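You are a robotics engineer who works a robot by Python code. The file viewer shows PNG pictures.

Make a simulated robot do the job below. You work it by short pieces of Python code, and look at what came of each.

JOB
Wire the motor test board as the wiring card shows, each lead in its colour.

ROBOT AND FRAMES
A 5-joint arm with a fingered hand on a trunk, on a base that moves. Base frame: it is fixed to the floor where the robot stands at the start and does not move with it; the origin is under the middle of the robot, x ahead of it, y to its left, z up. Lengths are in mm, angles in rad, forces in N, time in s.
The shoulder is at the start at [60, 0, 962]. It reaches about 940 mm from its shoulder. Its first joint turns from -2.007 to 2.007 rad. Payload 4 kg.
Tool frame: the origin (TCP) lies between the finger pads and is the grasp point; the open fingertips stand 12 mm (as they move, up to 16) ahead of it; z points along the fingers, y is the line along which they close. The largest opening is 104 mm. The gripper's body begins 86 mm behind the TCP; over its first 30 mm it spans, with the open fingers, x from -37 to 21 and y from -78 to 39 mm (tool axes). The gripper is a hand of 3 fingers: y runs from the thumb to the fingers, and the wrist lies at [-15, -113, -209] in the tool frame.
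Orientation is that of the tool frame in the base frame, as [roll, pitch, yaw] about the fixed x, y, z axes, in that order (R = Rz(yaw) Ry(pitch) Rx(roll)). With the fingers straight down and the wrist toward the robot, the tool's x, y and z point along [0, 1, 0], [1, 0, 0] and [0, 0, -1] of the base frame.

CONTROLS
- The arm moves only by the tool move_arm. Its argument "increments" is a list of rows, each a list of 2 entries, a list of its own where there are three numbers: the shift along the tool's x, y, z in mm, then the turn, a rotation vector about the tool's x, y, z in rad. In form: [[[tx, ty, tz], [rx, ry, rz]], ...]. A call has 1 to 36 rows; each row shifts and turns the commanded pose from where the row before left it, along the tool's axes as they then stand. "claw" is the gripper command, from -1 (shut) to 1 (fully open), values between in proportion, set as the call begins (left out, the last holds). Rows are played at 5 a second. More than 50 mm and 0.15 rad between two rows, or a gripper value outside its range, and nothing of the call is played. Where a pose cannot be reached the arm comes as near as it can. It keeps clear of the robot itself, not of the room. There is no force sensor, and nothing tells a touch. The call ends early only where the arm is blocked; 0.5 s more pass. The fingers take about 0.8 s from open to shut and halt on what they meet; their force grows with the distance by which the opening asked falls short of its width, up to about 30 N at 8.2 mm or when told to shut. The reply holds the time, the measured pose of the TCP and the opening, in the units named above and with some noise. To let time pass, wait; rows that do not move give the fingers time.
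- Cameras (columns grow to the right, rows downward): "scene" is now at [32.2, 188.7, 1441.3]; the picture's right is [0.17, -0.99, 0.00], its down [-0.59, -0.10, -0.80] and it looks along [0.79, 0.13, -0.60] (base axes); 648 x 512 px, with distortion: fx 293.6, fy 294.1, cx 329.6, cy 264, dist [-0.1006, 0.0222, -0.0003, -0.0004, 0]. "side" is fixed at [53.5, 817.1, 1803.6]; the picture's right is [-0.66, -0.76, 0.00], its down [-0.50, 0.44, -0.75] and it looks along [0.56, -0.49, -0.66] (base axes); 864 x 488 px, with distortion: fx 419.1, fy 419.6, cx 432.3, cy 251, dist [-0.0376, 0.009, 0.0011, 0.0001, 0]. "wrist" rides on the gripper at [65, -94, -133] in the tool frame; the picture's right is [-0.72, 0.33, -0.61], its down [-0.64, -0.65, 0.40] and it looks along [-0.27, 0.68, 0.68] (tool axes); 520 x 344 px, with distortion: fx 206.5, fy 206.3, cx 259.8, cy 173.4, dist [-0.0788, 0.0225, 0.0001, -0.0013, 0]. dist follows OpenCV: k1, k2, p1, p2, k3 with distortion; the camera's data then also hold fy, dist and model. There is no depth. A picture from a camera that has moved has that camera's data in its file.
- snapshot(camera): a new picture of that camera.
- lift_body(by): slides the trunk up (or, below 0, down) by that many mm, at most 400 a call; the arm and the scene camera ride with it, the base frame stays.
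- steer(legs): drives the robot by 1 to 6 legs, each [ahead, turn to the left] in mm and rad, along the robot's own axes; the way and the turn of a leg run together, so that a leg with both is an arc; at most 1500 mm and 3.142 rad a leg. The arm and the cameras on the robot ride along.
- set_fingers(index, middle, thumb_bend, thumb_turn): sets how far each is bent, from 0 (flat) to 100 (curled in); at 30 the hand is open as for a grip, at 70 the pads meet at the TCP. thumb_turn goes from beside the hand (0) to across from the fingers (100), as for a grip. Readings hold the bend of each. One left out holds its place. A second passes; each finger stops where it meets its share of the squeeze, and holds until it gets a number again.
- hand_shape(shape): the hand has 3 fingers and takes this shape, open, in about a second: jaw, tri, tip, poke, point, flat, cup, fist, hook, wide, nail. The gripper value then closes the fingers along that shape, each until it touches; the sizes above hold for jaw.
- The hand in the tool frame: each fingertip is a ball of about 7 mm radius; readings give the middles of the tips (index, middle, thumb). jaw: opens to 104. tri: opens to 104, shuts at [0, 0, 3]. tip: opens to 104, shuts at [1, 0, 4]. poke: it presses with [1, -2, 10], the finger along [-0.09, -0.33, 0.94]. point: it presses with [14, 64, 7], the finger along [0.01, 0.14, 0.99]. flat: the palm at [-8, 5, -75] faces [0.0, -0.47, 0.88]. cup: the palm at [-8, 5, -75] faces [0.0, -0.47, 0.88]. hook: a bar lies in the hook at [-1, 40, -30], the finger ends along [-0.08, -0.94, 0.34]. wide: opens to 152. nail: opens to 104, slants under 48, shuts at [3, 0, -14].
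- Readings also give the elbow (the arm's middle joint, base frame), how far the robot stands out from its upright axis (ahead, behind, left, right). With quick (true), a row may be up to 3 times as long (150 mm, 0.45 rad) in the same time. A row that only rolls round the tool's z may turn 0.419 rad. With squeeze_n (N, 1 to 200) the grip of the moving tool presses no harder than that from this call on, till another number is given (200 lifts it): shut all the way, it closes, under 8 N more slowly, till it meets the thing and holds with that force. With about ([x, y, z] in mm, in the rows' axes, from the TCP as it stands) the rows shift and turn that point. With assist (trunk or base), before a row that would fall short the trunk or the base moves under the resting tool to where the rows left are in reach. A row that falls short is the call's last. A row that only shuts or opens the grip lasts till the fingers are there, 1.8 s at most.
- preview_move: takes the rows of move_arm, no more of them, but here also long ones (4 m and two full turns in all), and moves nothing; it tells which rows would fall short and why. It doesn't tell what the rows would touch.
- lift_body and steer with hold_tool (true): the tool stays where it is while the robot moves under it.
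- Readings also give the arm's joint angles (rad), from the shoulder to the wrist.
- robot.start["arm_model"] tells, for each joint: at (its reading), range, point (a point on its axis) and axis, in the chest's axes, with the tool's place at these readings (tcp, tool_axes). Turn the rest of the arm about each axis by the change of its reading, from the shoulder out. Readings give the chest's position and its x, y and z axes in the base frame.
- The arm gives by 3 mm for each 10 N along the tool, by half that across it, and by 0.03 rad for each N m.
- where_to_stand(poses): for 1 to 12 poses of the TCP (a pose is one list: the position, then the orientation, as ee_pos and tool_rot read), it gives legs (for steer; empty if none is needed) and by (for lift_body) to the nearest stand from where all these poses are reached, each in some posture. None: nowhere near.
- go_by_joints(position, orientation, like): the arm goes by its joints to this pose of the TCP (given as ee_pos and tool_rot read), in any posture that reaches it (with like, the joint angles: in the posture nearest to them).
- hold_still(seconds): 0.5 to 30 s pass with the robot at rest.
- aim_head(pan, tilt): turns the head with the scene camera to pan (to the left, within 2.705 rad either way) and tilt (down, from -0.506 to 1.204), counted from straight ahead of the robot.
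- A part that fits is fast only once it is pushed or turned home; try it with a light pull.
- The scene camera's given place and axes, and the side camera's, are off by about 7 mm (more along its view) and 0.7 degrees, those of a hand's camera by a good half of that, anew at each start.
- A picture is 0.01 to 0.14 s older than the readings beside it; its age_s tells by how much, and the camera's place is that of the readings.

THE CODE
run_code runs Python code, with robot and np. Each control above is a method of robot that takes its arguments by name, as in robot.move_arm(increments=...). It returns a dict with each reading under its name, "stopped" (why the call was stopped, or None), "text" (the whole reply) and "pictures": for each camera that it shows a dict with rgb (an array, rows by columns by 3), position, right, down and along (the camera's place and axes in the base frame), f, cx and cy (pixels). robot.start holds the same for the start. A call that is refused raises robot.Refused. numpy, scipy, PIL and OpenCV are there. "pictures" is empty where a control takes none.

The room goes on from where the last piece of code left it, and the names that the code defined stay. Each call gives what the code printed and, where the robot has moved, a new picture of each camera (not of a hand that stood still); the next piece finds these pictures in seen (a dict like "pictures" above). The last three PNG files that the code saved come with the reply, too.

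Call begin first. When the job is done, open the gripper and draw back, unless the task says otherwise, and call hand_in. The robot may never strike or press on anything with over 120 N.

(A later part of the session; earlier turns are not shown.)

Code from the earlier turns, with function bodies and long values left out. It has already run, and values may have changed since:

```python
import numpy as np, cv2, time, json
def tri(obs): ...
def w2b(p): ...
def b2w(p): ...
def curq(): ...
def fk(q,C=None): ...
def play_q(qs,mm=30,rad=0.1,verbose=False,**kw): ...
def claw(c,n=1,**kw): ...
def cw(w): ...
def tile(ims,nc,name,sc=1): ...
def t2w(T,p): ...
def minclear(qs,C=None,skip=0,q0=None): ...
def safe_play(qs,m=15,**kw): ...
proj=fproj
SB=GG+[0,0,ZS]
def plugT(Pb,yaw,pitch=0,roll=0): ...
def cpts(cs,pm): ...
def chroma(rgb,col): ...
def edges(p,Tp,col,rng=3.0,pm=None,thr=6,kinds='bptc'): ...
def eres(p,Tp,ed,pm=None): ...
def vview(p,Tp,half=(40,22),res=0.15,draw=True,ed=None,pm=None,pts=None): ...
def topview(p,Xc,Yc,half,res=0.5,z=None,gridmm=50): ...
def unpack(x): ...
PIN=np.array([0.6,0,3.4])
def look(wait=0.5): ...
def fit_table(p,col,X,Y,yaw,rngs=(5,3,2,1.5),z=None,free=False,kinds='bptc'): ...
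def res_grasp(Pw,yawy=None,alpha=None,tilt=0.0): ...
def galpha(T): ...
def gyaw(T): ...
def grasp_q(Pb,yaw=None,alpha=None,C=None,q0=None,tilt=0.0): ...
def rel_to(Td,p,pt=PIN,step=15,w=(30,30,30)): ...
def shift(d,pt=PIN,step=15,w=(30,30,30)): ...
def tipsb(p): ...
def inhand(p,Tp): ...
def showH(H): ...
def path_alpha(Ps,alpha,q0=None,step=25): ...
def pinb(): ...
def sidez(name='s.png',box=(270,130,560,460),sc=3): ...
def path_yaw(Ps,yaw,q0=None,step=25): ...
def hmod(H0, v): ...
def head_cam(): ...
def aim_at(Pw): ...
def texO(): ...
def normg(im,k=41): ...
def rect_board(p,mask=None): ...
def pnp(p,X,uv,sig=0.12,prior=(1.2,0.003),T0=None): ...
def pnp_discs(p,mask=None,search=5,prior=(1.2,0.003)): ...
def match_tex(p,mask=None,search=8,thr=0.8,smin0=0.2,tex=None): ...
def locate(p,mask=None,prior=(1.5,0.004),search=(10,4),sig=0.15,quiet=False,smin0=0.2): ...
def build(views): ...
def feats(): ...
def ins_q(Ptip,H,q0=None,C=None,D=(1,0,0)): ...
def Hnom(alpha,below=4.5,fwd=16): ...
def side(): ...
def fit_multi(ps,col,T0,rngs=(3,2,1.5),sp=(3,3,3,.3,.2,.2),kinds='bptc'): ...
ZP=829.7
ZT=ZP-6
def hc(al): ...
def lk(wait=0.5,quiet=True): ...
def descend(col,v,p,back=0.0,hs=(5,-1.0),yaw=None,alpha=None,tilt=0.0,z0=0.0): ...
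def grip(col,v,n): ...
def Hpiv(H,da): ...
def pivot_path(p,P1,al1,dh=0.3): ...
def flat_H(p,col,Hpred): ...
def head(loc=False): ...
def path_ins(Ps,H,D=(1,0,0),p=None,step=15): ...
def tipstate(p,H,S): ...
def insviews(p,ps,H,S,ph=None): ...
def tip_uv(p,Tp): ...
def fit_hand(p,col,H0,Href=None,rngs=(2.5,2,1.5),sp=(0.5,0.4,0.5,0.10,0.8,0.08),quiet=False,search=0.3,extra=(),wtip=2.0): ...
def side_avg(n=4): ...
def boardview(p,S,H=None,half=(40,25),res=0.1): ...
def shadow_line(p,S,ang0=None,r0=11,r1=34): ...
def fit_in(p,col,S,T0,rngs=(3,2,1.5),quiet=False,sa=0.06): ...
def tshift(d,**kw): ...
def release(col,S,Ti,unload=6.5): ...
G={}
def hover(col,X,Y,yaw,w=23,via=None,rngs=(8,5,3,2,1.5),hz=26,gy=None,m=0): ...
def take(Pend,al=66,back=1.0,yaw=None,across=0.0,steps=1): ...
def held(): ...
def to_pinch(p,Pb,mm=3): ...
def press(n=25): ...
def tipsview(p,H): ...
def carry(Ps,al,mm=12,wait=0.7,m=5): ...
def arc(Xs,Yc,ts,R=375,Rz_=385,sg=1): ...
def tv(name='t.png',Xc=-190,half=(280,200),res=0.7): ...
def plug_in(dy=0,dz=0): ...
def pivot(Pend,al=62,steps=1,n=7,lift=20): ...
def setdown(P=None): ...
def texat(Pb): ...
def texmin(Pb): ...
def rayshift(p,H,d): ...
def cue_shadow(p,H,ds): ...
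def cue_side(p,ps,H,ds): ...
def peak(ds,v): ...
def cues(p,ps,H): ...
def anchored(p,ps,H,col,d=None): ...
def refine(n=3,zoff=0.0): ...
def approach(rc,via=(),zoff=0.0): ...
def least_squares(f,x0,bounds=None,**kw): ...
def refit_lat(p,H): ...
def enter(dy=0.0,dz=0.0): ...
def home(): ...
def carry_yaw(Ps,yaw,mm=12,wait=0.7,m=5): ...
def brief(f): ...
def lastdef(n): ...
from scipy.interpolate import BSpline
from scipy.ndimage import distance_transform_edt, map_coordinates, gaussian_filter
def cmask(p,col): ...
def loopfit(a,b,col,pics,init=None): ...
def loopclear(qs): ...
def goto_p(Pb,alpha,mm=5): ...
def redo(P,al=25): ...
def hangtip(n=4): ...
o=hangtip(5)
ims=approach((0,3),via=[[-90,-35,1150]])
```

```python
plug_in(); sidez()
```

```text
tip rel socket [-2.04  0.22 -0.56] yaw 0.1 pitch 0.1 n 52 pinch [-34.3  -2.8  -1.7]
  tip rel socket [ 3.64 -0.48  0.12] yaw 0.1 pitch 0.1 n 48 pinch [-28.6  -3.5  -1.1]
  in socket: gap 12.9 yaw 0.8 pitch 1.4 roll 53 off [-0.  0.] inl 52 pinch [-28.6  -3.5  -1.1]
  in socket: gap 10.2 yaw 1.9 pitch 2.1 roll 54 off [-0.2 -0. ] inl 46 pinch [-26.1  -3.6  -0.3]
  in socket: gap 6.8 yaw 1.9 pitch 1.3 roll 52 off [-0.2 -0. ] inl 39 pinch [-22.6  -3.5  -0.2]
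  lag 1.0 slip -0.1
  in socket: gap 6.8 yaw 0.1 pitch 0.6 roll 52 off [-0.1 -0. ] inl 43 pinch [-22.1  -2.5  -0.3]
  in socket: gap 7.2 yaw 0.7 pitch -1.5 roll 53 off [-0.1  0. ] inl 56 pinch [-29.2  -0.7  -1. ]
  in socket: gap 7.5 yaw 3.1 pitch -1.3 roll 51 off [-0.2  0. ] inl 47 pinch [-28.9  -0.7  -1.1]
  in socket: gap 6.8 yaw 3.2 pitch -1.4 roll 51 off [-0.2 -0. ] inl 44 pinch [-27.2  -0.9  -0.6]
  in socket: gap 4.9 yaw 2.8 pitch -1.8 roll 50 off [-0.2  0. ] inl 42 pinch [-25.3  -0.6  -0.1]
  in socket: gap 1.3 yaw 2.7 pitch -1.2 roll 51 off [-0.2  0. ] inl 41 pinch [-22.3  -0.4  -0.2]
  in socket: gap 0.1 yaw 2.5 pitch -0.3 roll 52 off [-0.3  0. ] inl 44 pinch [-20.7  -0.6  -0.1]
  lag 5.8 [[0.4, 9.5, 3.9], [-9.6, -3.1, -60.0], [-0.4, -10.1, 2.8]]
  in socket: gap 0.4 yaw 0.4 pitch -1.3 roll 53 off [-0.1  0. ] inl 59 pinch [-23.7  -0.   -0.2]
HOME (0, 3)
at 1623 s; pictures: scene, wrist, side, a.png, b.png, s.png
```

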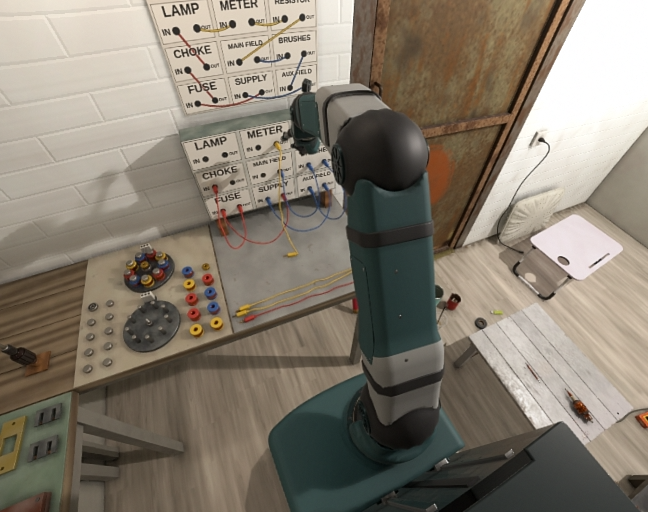

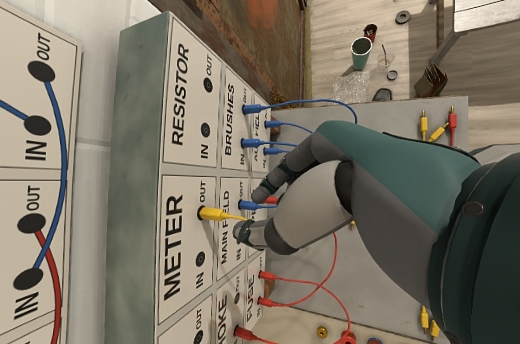

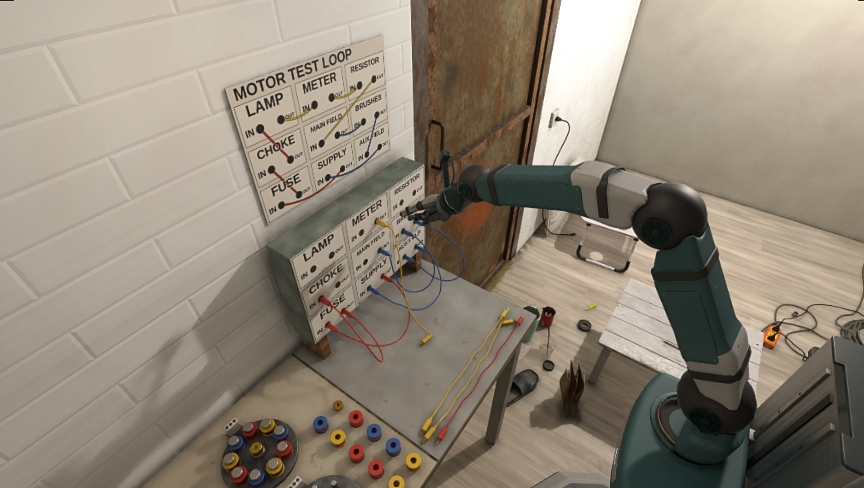

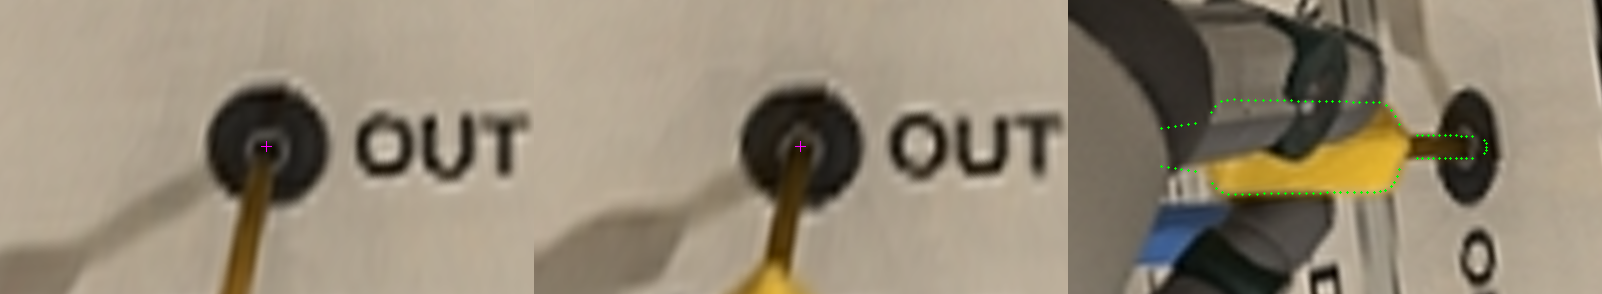

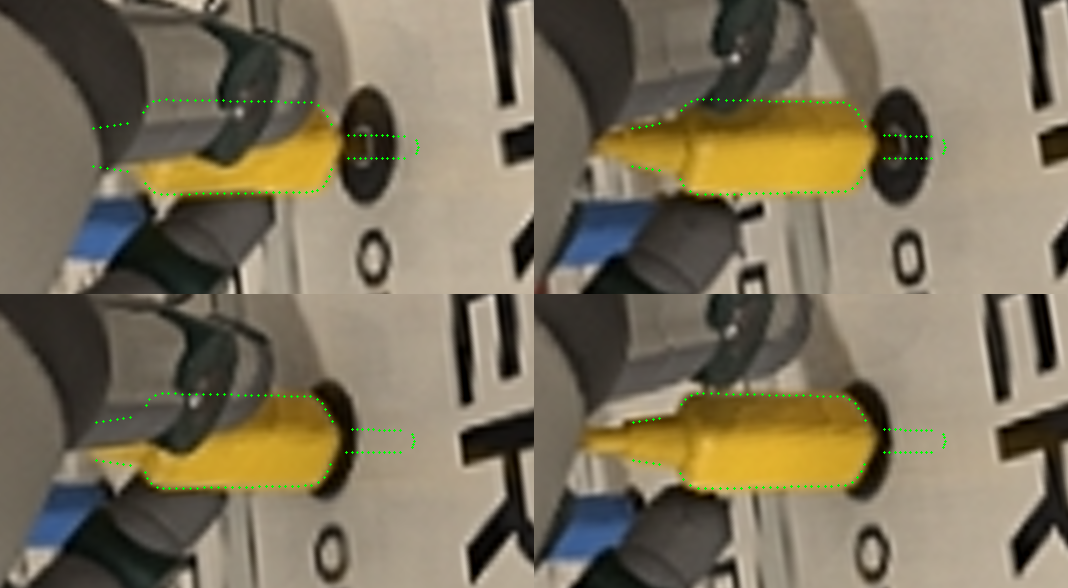

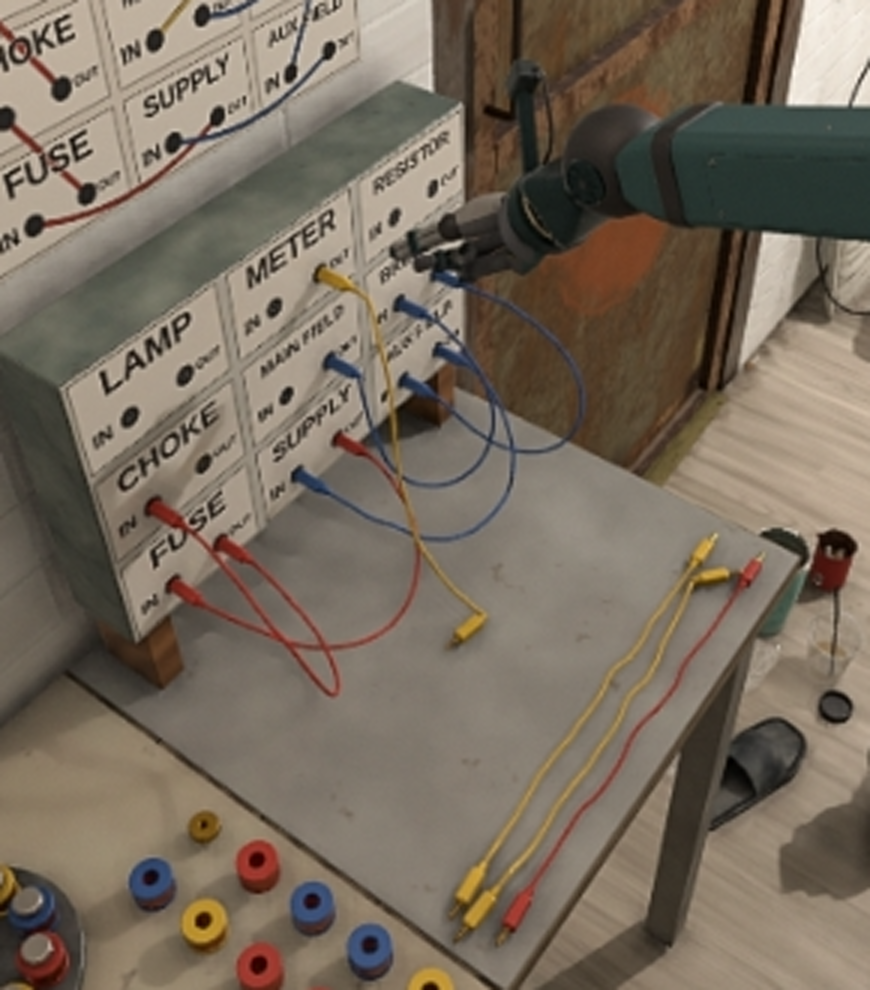

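```python
play_q(shift([-25,0,20]))
ph=head();ps=side_avg(3)
q=grasp_q([-260,10,960],alpha=0.3);safe_play([grasp_q([-230,0,1150],alpha=0.9),q],mm=22)
pw=lk();print(pw['n'])
def cordfit(a,B,col,pics):
    A=SB[a]+[-40,0,0];B=np.array(B,float)
    DT=[gaussian_filter(distance_transform_edt(~cmask(p,col)),0.7) for p in pics]
    t=np.linspace(0,1,60);kn=np.r_[[0]*4,[.15,.4,.7],[1]*4]
    def curve(x):
        c=np.vstack([A,A+[-12,0,-1],x.reshape(4,3),B]);return BSpline(kn,c,3)(t)
    def res(x):
        P=curve(x);r=[]
        for p,d in zip(pics,DT):
            uv=proj(p,b2w(P));r.append(map_coordinates(d,[uv[:,1],uv[:,0]],order=1,mode='nearest'))
        r.append(np.linalg.norm(np.diff(P,2,axis=0),axis=1)*0.6)
        return np.concatenate(r)
    best=None;rs=np.random.RandomState(0)
    for k in range(20):
        M=[A+(B-A)*f+[w,0,0] for f,w in((.1,-20),(.4,10),(.7,20),(.9,10))];x0=np.array(M).ravel()+rs.randn(12)*12*(k>0)
        s=least_squares(res,x0,loss='soft_l1',f_scale=1.5,max_nfev=60)
        if best is None or s.cost<best.cost: best=s
    P=curve(best.x);print('cost %.0f'%best.cost,'len %.0f'%np.linalg.norm(np.diff(P,axis=0),axis=1).sum(),'straight %.0f'%np.linalg.norm(B-A));return P
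v,Tp=fit_table(pw,'yellow',-183,6,np.radians(85),rngs=(5,3,2,1.5))
rear=np.r_[v[:2]-22*np.array([np.cos(v[2]),np.sin(v[2])]),ZP]
CORD=cordfit((0,3),rear,'yellow',[ph,ps]);print(CORD[::5].round(0))
```

```text
9
plug at [-183.3    8.8] yaw [81.1  0.   0. ] inl 90 / 108 med 0.19
cost 1 len 369 straight 349
[[ -40.  -29. 1146.]
 [ -57.  -25. 1140.]
 [ -71.  -17. 1127.]
 [ -82.  -10. 1105.]
 [ -92.   -3. 1078.]
 [-100.    3. 1047.]
 [-107.    8. 1014.]
 [-114.   12.  980.]
 [-122.   13.  946.]
 [-134.   10.  913.]
 [-149.    5.  881.]
 [-168.   -4.  852.]]
at 1629 s; pictures: scene, wrist, side
```

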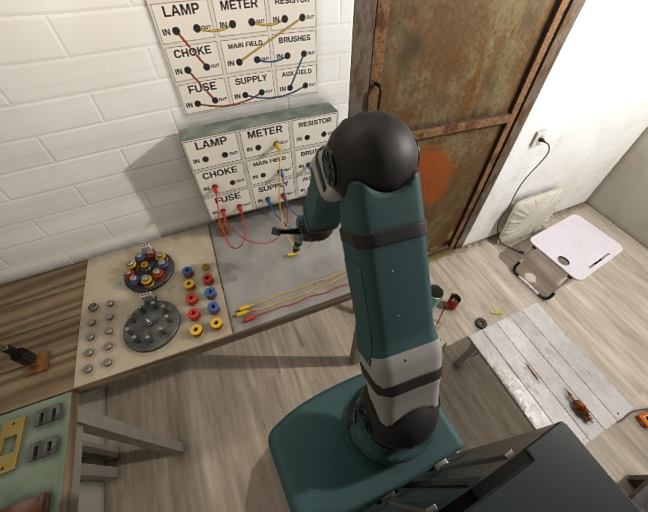

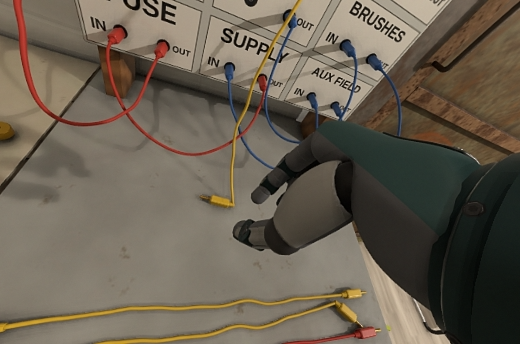

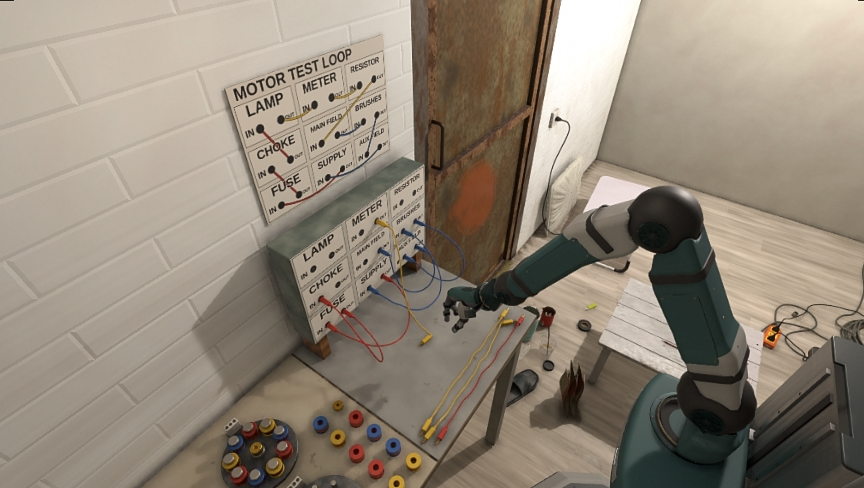

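```python
claw(cw(21),squeeze_n=10)
qs=path_alpha([[-235,55,ZT+60],[-215,52,ZT+30],[-186,44,ZT+26],[-183,12,ZT+24]],np.radians(8));print(loopclear(qs),minclear(qs));safe_play(qs,m=5,mm=9)
p=lk();v,Tp=fit_table(p,'yellow',*v,rngs=(6,4,3,2,1.5));G.update(col='yellow',v=v,p=p,Tp=Tp)
tile([vview(p,Tp,half=(54,36),res=0.2)],1,'a.png');sidez(box=(360,230,500,390),sc=6)
```

```text
(8.4, 'pip', ((2, 3), (2, 0))) {'board': (143.0, 'mcp'), 'wall': (228.0, 'mcp'), 'table': (15.8, 'idx'), 'spools': (196.1, 'cam'), 'feet': (217.3, 'pip')}
  locate: only 3
plug at [-182.1    9.3] yaw [81.5  0.   0. ] inl 77 / 105 med 0.07
at 1635 s; pictures: scene, wrist, side, a.png, s.png
```

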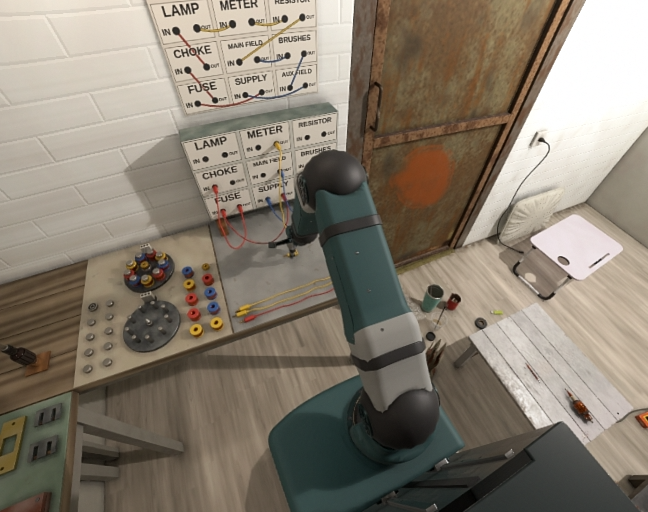

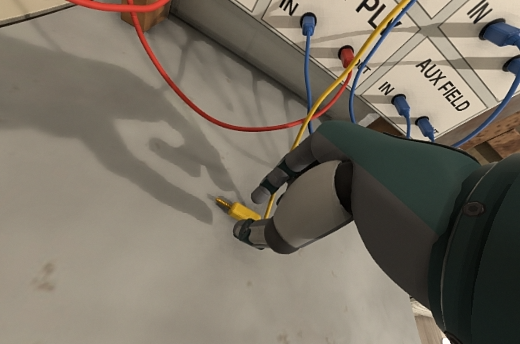

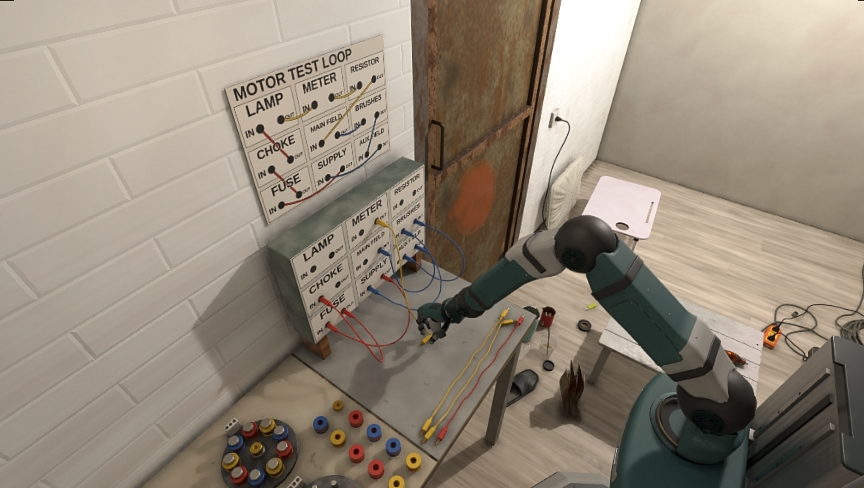

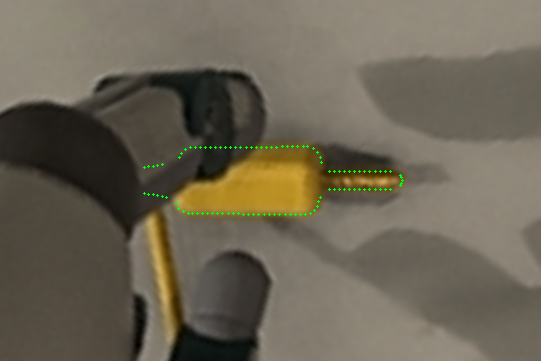

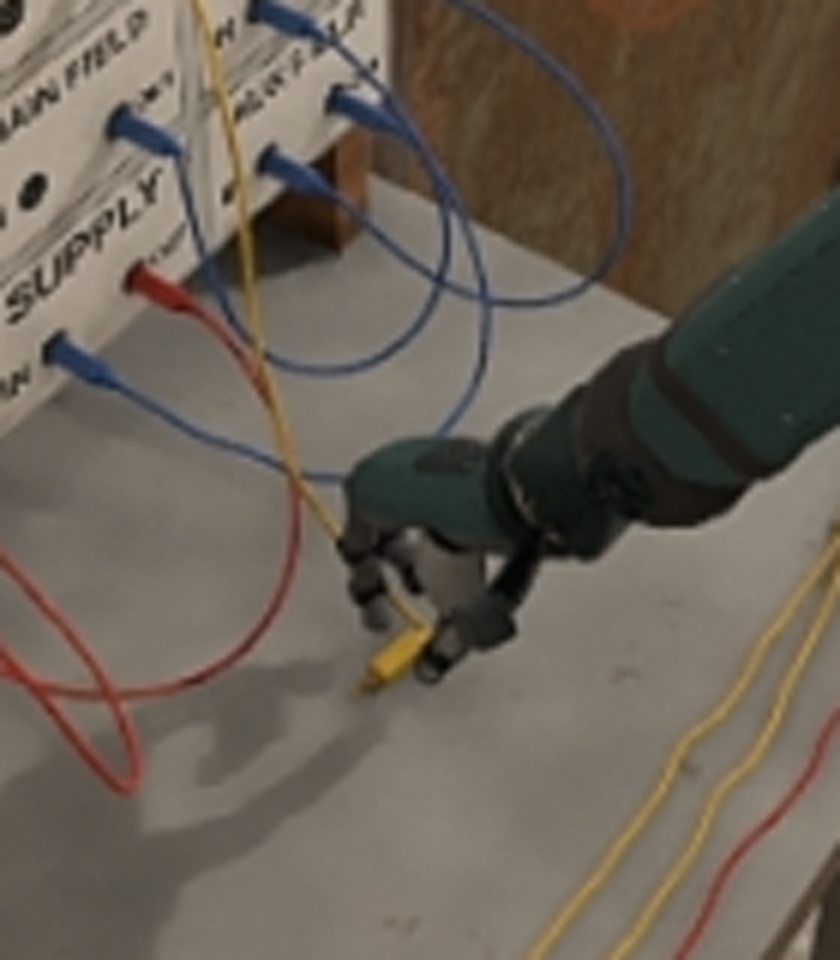

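```python
ims=take(None,back=0.0,yaw=76); tile(ims,2,'a.png');sidez(box=(360,230,500,390),sc=6)
```

```text
locate: only 0
plug at [-183.1    7.5] yaw [81.4  0.   0. ] inl 75 / 105 med 0.09
  n 0 pinch along -0.1 across -2.5 height 13.5 alpha 8.2 skew -5.4
  locate: only 0
plug at [-182.5    9.1] yaw [81.6  0.   0. ] inl 81 / 105 med 0.11
  n 0 pinch along 0.4 across 0.7 height 9.5 alpha 8.2 skew -5.5
  locate: only 1
  tips [0.9, 9.5, 5.0] [0.0, -13.3, 4.1]
plug at [-184.5    9.7] yaw [81.5  0.   0. ] inl 66 / 105 med 0.1
  in hand: centre [-0.2 -1.2  7.3] tip [30.7 -4.2 11.7] alpha 8.2 skew -5.4 roll 0.3
at 1639 s; pictures: scene, wrist, side, a.png, s.png
```

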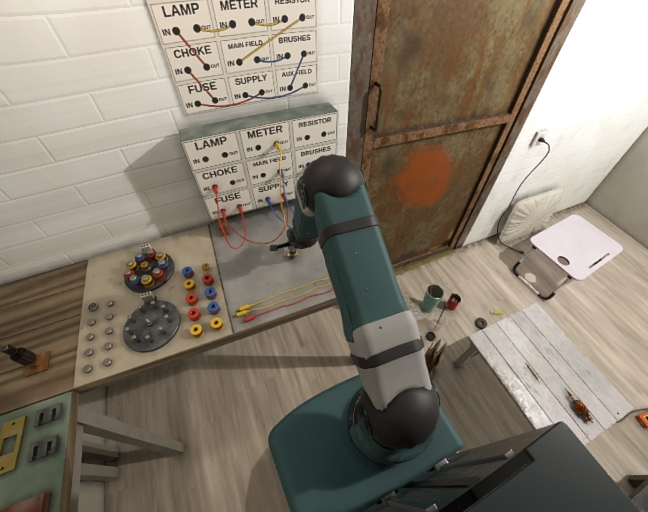

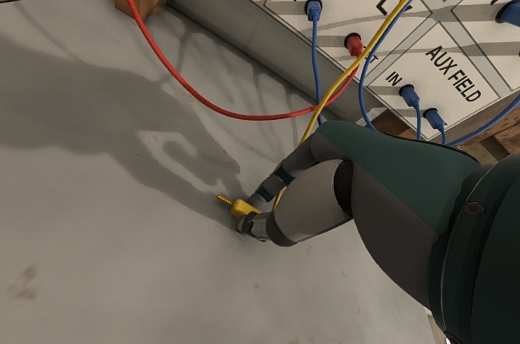

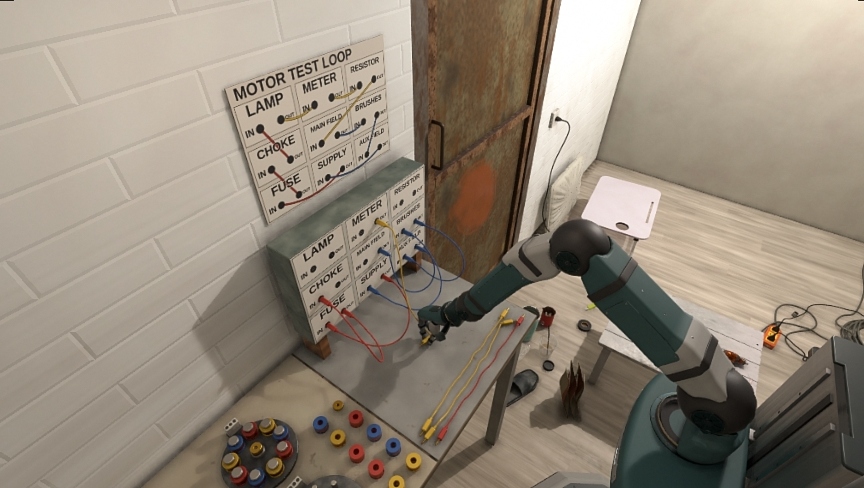

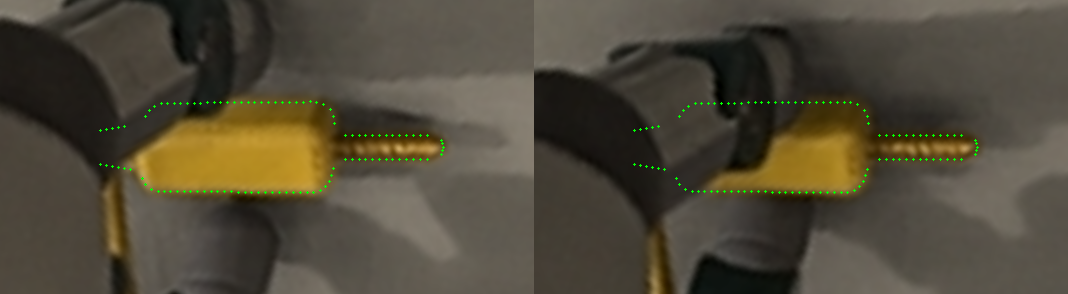

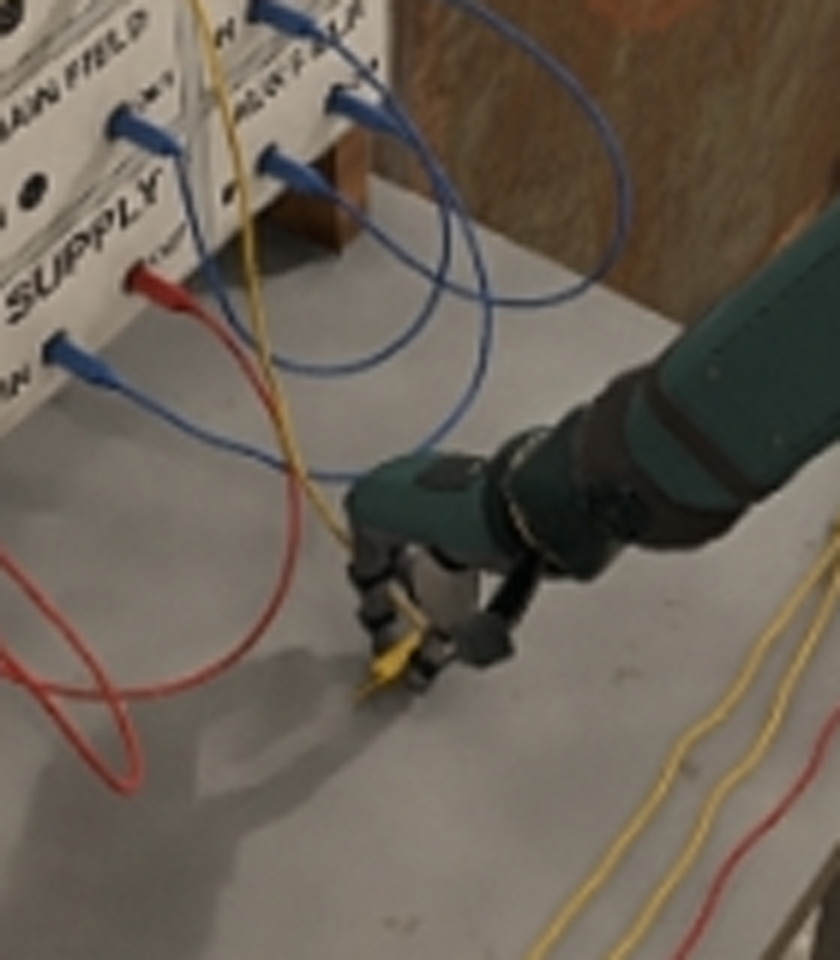

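```python
def need(q,A,al_in):
    T=fk(q);a=np.radians(al_in);rear=w2b(t2w(T,PIN+np.array([0,0,3])-22*np.array([np.cos(a),0,np.sin(a)])))
    v1=w2b(t2w(T,[-8,40,-19]));v2=w2b(t2w(T,[5,42,-22]))
    return np.linalg.norm(rear-v1)+np.linalg.norm(v1-v2)+np.linalg.norm(v2-A)+6
A=SB[(0,3)]+[-40,0,0];p=G['p']
for Pe in [(-170,10),(-155,10),(-140,10),(-140,30),(-130,20),(-150,-10)]:
    qs=pivot_path(p,Pe,62,0.4)
    print(Pe,[round(need(q,A,galpha(fk(q)))) for q in qs[::4]+qs[-1:]],loopclear(qs))
print(need(curq(),A,8))
```

```text
(-170, 10) [370, 369, 371, 375, 380, 380] (18.3, 'm3', ((2, 5), (2, 2)))
(-155, 10) [370, 368, 369, 371, 375, 375] (16.3, 'i3', ((2, 5), (2, 2)))
(-140, 10) [370, 367, 366, 367, 370, 370] (11.3, 'i3', ((2, 5), (2, 2)))
(-140, 30) [370, 367, 366, 367, 370, 370] (14.3, 'i3', ((2, 5), (2, 2)))
(-130, 20) [370, 366, 364, 365, 367, 367] (7.7, 'i3', ((2, 5), (2, 2)))
(-150, -10) [370, 367, 368, 371, 375, 375] (13.0, 'i3', ((2, 5), (2, 2)))
371.58222227894714
at 1639 s; pictures: none, as the robot has not moved
```

```python
ims=pivot((-134,24),lift=6); tile(ims,3,'a.png');sidez(box=(360,230,500,390),sc=6)
```

```text
plug at [-133.7   25.2] yaw [36.9  0.   0. ] inl 56 / 84 med 0.09
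  in hand: centre [-0.7 -1.1  7.1] tip [14.  -0.8 34.7] alpha 62.0 skew 0.5 roll 0.0
  n 19 height 8.9
  tips in plug frame: index [-16.  -10.6   2.4] thumb [-16.7  11.7   3.2] dist 22.3 bend [66.0, 98.0, 68.0, 100.0]
  fit 57/84  in hand: centre [-0.8 -1.5  6.8] tip [14.8 -2.3 33.9] alpha 60.1 skew -1.5 roll 2.7
  tips in plug frame: index [-16.2  -8.9   2.2] thumb [-17.2  13.    3.6] dist 21.9 bend [67.0, 100.0, 67.0, 100.0]
  fit 63/88  in hand: centre [-1.  -1.7  6.7] tip [17.1 -3.1 32.2] alpha 54.8 skew -2.6 roll 4.1
  tips in plug frame: index [-16.   -9.    2.6] thumb [-17.1  10.8   2.3] dist 19.8 bend [67.0, 100.0, 67.0, 100.0]
grip ok True
at 1652 s; pictures: scene, wrist, side, a.png, s.png
```

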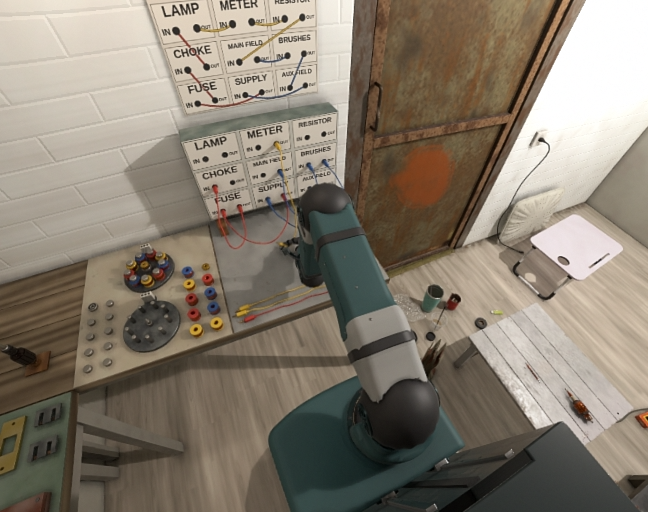

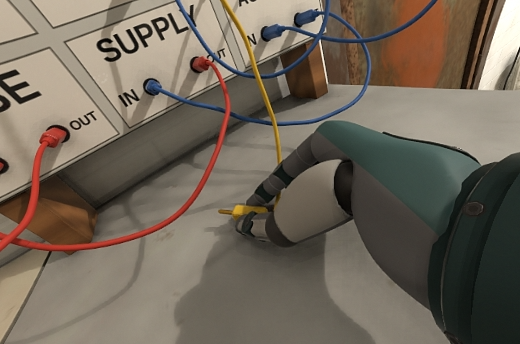

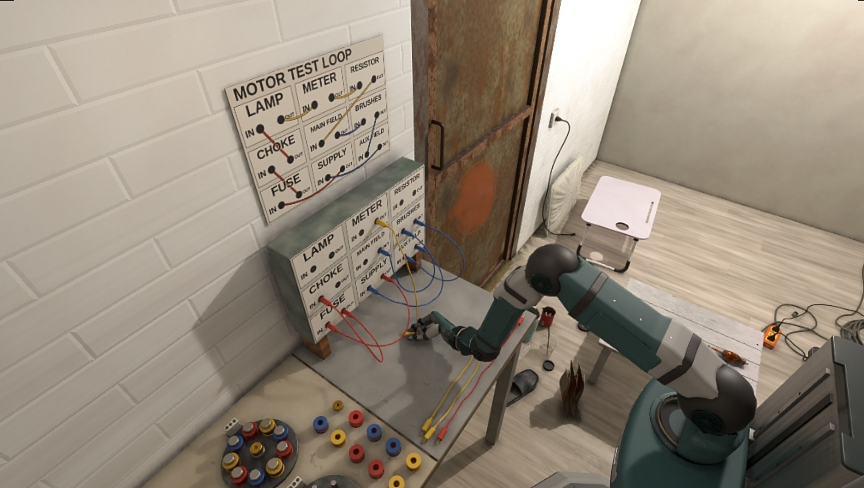

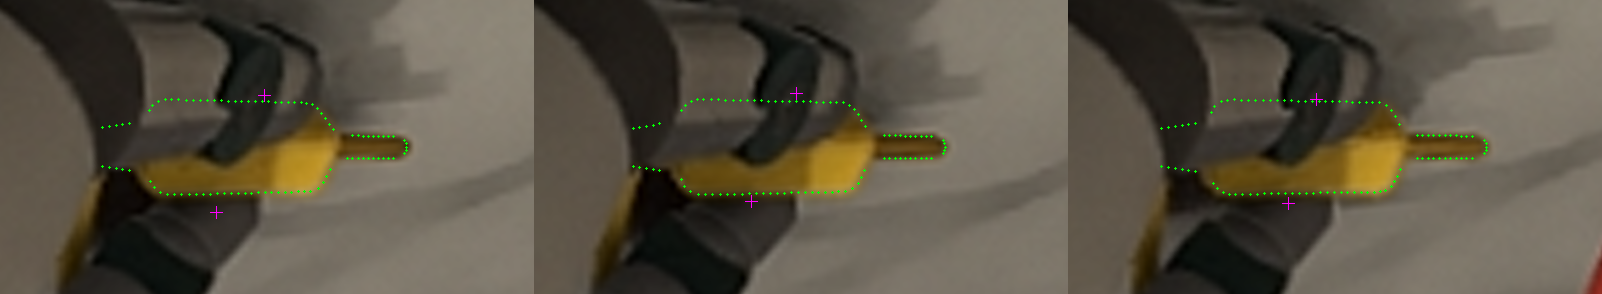

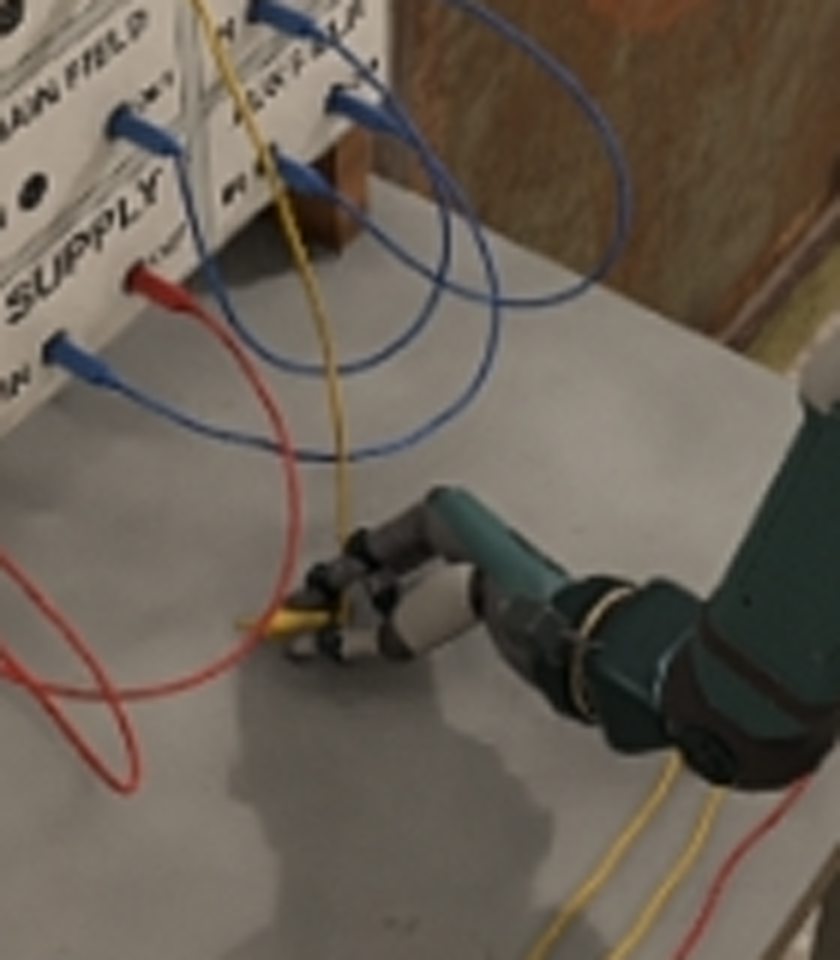

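```python
Ps=[[-160,16,ZT+27],[-200,6,ZT+48],[-218,-5,ZT+110]]
qs=path_alpha(Ps,np.radians(62),step=15);print([round(need(q,A,57)) for q in qs],loopclear(qs))
r=carry(Ps,62,mm=6)
r=carry([[-215,-40,1040],[-190,-100,1130]],72,mm=10)
sidez()
```

```text
[363, 361, 360, 360, 360, 355, 346, 337, 329, 322] (19.7, 'pip', ((2, 5), (2, 2)))
  fit 61/88  in hand: centre [-0.9 -1.6  6.7] tip [16.8 -3.  32.4] alpha 55.5 skew -2.6 roll 3.6
  at [-219.   -3.  934.] tips dist 19.8
  fit 61/87  in hand: centre [-0.9 -1.7  6.7] tip [16.6 -2.9 32.6] alpha 56.0 skew -2.3 roll 4.3
  at [-190. -101. 1131.] tips dist 19.8
at 1665 s; pictures: scene, wrist, side, s.png
```

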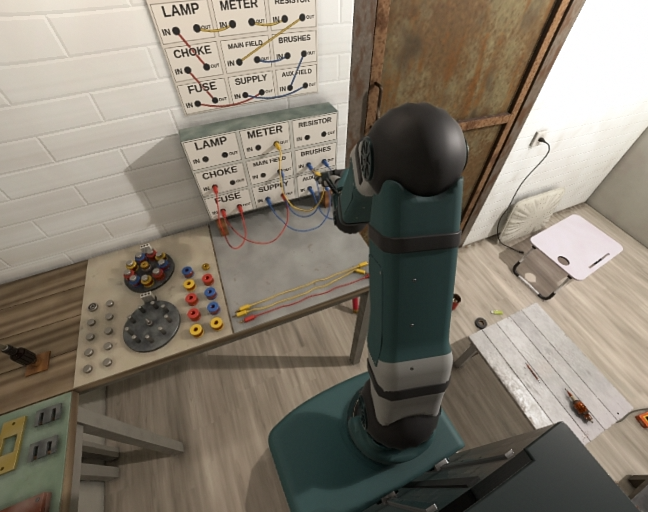

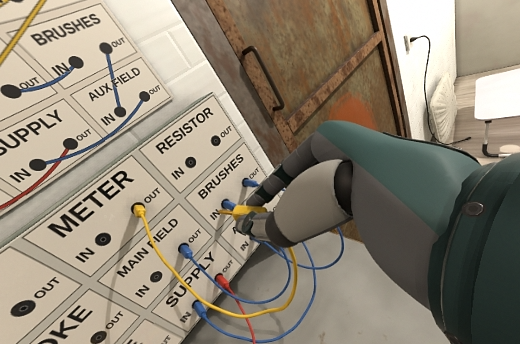

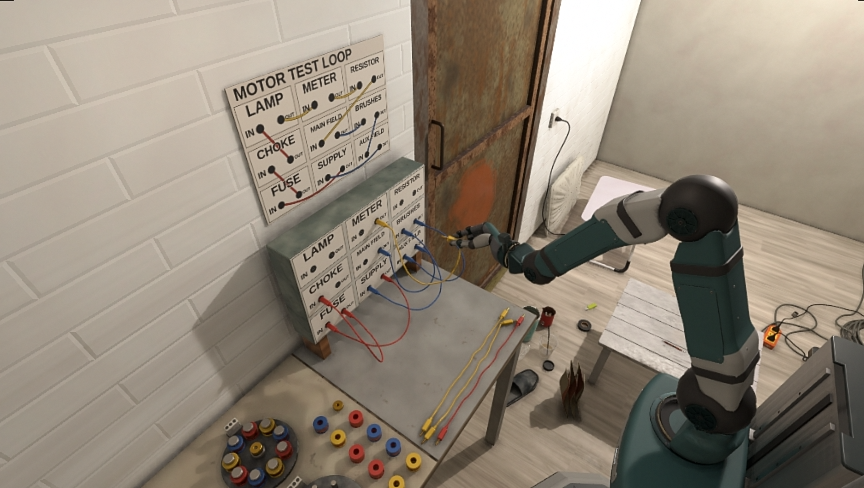

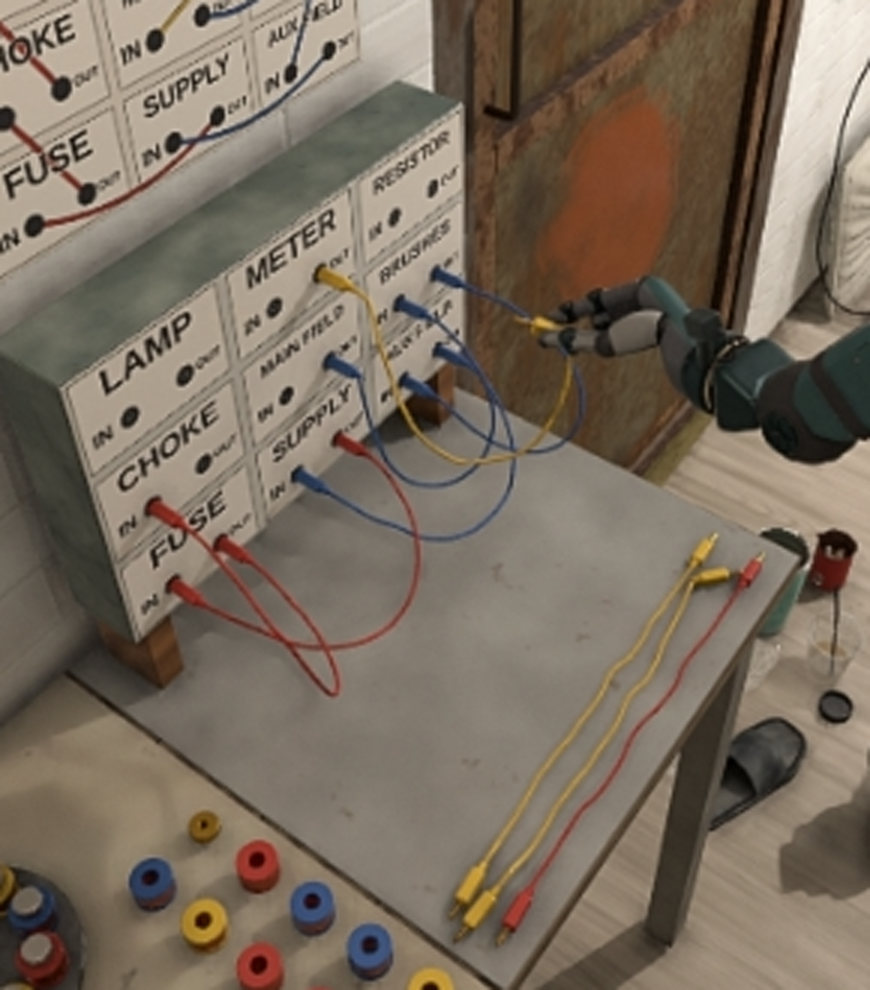

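```python
ims=approach((0,4),via=[[-100,-128,1150]])
tile(ims,3,'c.png');sidez()
```

```text
{'board': (50.0, 'th'), 'wall': (135.0, 'th'), 'table': (300.5, 'mpip'), 'spools': (444.6, 'wrist'), 'feet': (226.9, 'dip')} [0.281 0.637 1.333 0.455 2.015]
  fit 61/88  in hand: centre [-0.9 -1.6  6.7] tip [16.6 -3.2 32.5] alpha 55.8 skew -3.0 roll 3.7
  tip rel socket [-27.89  -1.97   0.3 ] yaw 0.3 pitch 0.4 n 33 pinch [-61.1  -5.4   1.3]
  fit 61/87  in hand: centre [-0.9 -1.6  6.6] tip [16.6 -3.1 32.6] alpha 56.1 skew -2.8 roll 4.0
  tip rel socket [-6.98 -0.1  -1.52] yaw 0.1 pitch -0.1 n 25 pinch [-40.2  -3.3  -0.3]
  cues toward camera: shadow 1.0 (0.20)  side chroma 2.1 (18)  side blue 2.1 (63)
  fit 61/87  in hand: centre [-1.  -1.9  5.7] tip [16.9 -3.9 31.3] alpha 55.0 skew -3.5 roll 5.4
  tip rel socket [-7.77 -0.25 -0.24] yaw -0.1 pitch 1.2 n 25 pinch [-40.2  -3.3  -0.3]
  fit 64/89  in hand: centre [-1.  -2.   5.7] tip [16.7 -3.6 31.5] alpha 55.7 skew -3.0 roll 5.6
  cues toward camera: shadow -0.1 (0.19)  side chroma 1.2 (18)  side blue 1.1 (63)
  fit 64/89  in hand: centre [-0.8 -2.2  5.4] tip [16.7 -3.7 31.3] alpha 56.0 skew -2.8 roll 6.7
  tip rel socket [-5.26  0.91 -0.01] yaw -0.1 pitch -1.4 n 25 pinch [-37.5  -2.2   0.9]
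  fit 64/89  in hand: centre [-0.7 -2.3  5.4] tip [16.6 -3.6 31.5] alpha 56.4 skew -2.4 roll 6.9
  cues toward camera: shadow -0.0 (0.20)  side chroma 1.1 (17)  side blue 0.9 (69)
  fit 64/89  in hand: centre [-0.6 -2.5  5.2] tip [16.6 -3.7 31.3] alpha 56.5 skew -2.3 roll 7.6
  tip rel socket [-6.6  -0.47  0.26] yaw 0.1 pitch -0.7 n 21 pinch [-38.8  -3.6   0.4]
at 1675 s; pictures: scene, wrist, side, s.png
```

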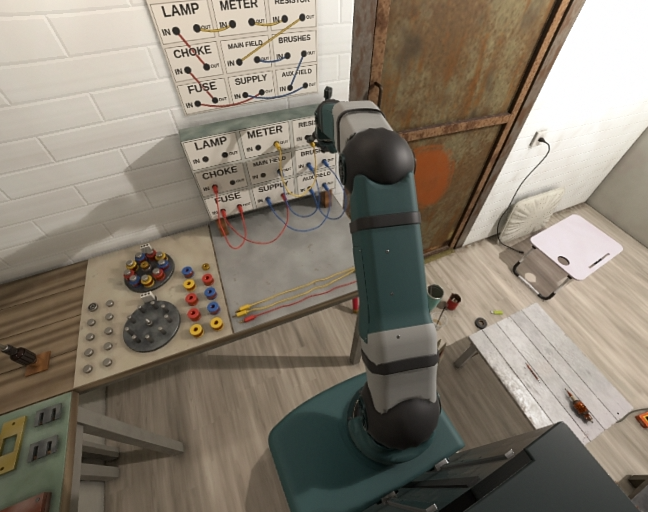

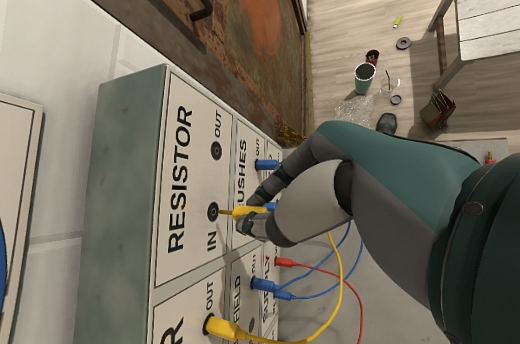

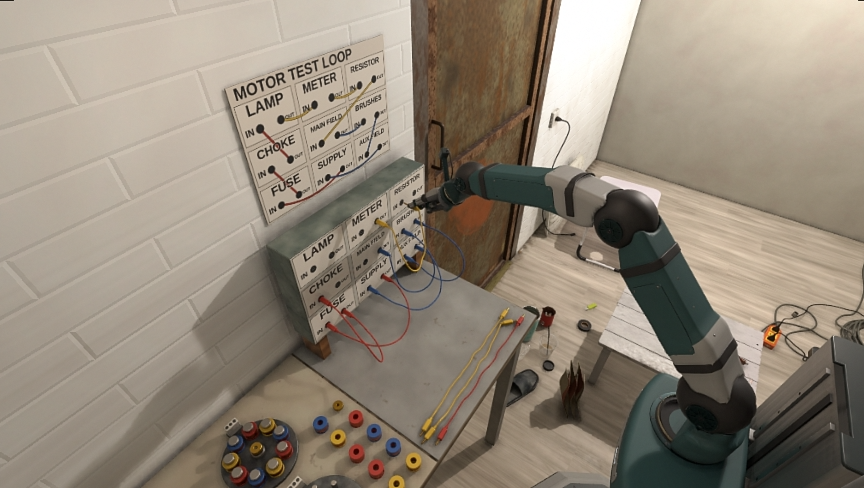

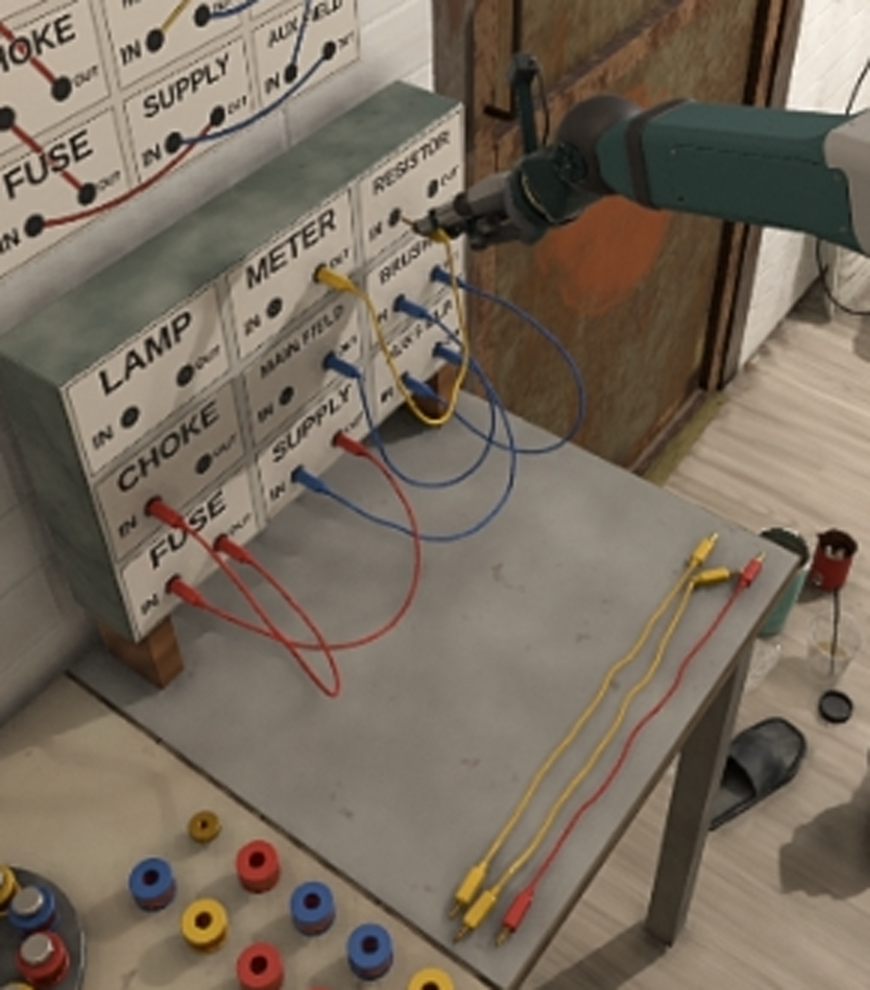

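```python
plug_in(); tv('t.png',Xc=-300,half=(280,100),res=0.5)
```

```text
tip rel socket [-1.12 -0.41 -0.38] yaw 0.1 pitch -0.1 n 22 pinch [-33.4  -3.6  -0.6]
  locate: only 2
  tip rel socket [ 5.91 -0.06  0.71] yaw 0.1 pitch -0.1 n 0 pinch [-26.3  -3.3   0.6]
  in socket: gap 10.3 yaw 0.6 pitch -0.2 roll 52 off [0.1 0. ] inl 48 pinch [-26.3  -3.3   0.6]
  in socket: gap 11.4 yaw 2.5 pitch 0.6 roll 49 off [-0.1  0. ] inl 50 pinch [-27.2  -3.7  -0.5]
  in socket: gap 7.2 yaw 2.3 pitch 1.5 roll 49 off [-0.1  0. ] inl 42 pinch [-23.6  -3.1   0.2]
  lag 4.2 slip -0.3
  in socket: gap 7.4 yaw 2.9 pitch 1.8 roll 50 off [-0.1 -0. ] inl 39 pinch [-25.1  -2.9  -0.5]
  in socket: gap 8.2 yaw 1.8 pitch 0.4 roll 48 off [-0.   0.1] inl 71 pinch [-31.    0.7   0.6]
  in socket: gap 7.7 yaw 0.3 pitch -1.6 roll 48 off [0. 0.] inl 48 pinch [-30.8   0.3   0.2]
  in socket: gap 6.0 yaw 1.6 pitch -2.2 roll 48 off [-0.1  0. ] inl 43 pinch [-28.2  -0.6   0.6]
  in socket: gap 4.7 yaw 1.7 pitch -2.2 roll 47 off [-0.1  0. ] inl 43 pinch [-26.5  -0.5   0.9]
  in socket: gap 0.2 yaw 1.7 pitch -2.3 roll 46 off [-0.1  0. ] inl 41 pinch [-22.4  -0.    0.1]
  lag 2.6 [[1.3, 10.2, 4.4], [-8.4, -4.1, -58.7], [-0.1, -10.5, 2.1]]
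  in socket: gap 0.5 yaw -0.4 pitch -2.0 roll 48 off [0.1 0.1] inl 60 pinch [-22.8   0.7  -0.1]
HOME (0, 4)
at 1700 s; pictures: scene, wrist, side, a.png, b.png, t.png
```

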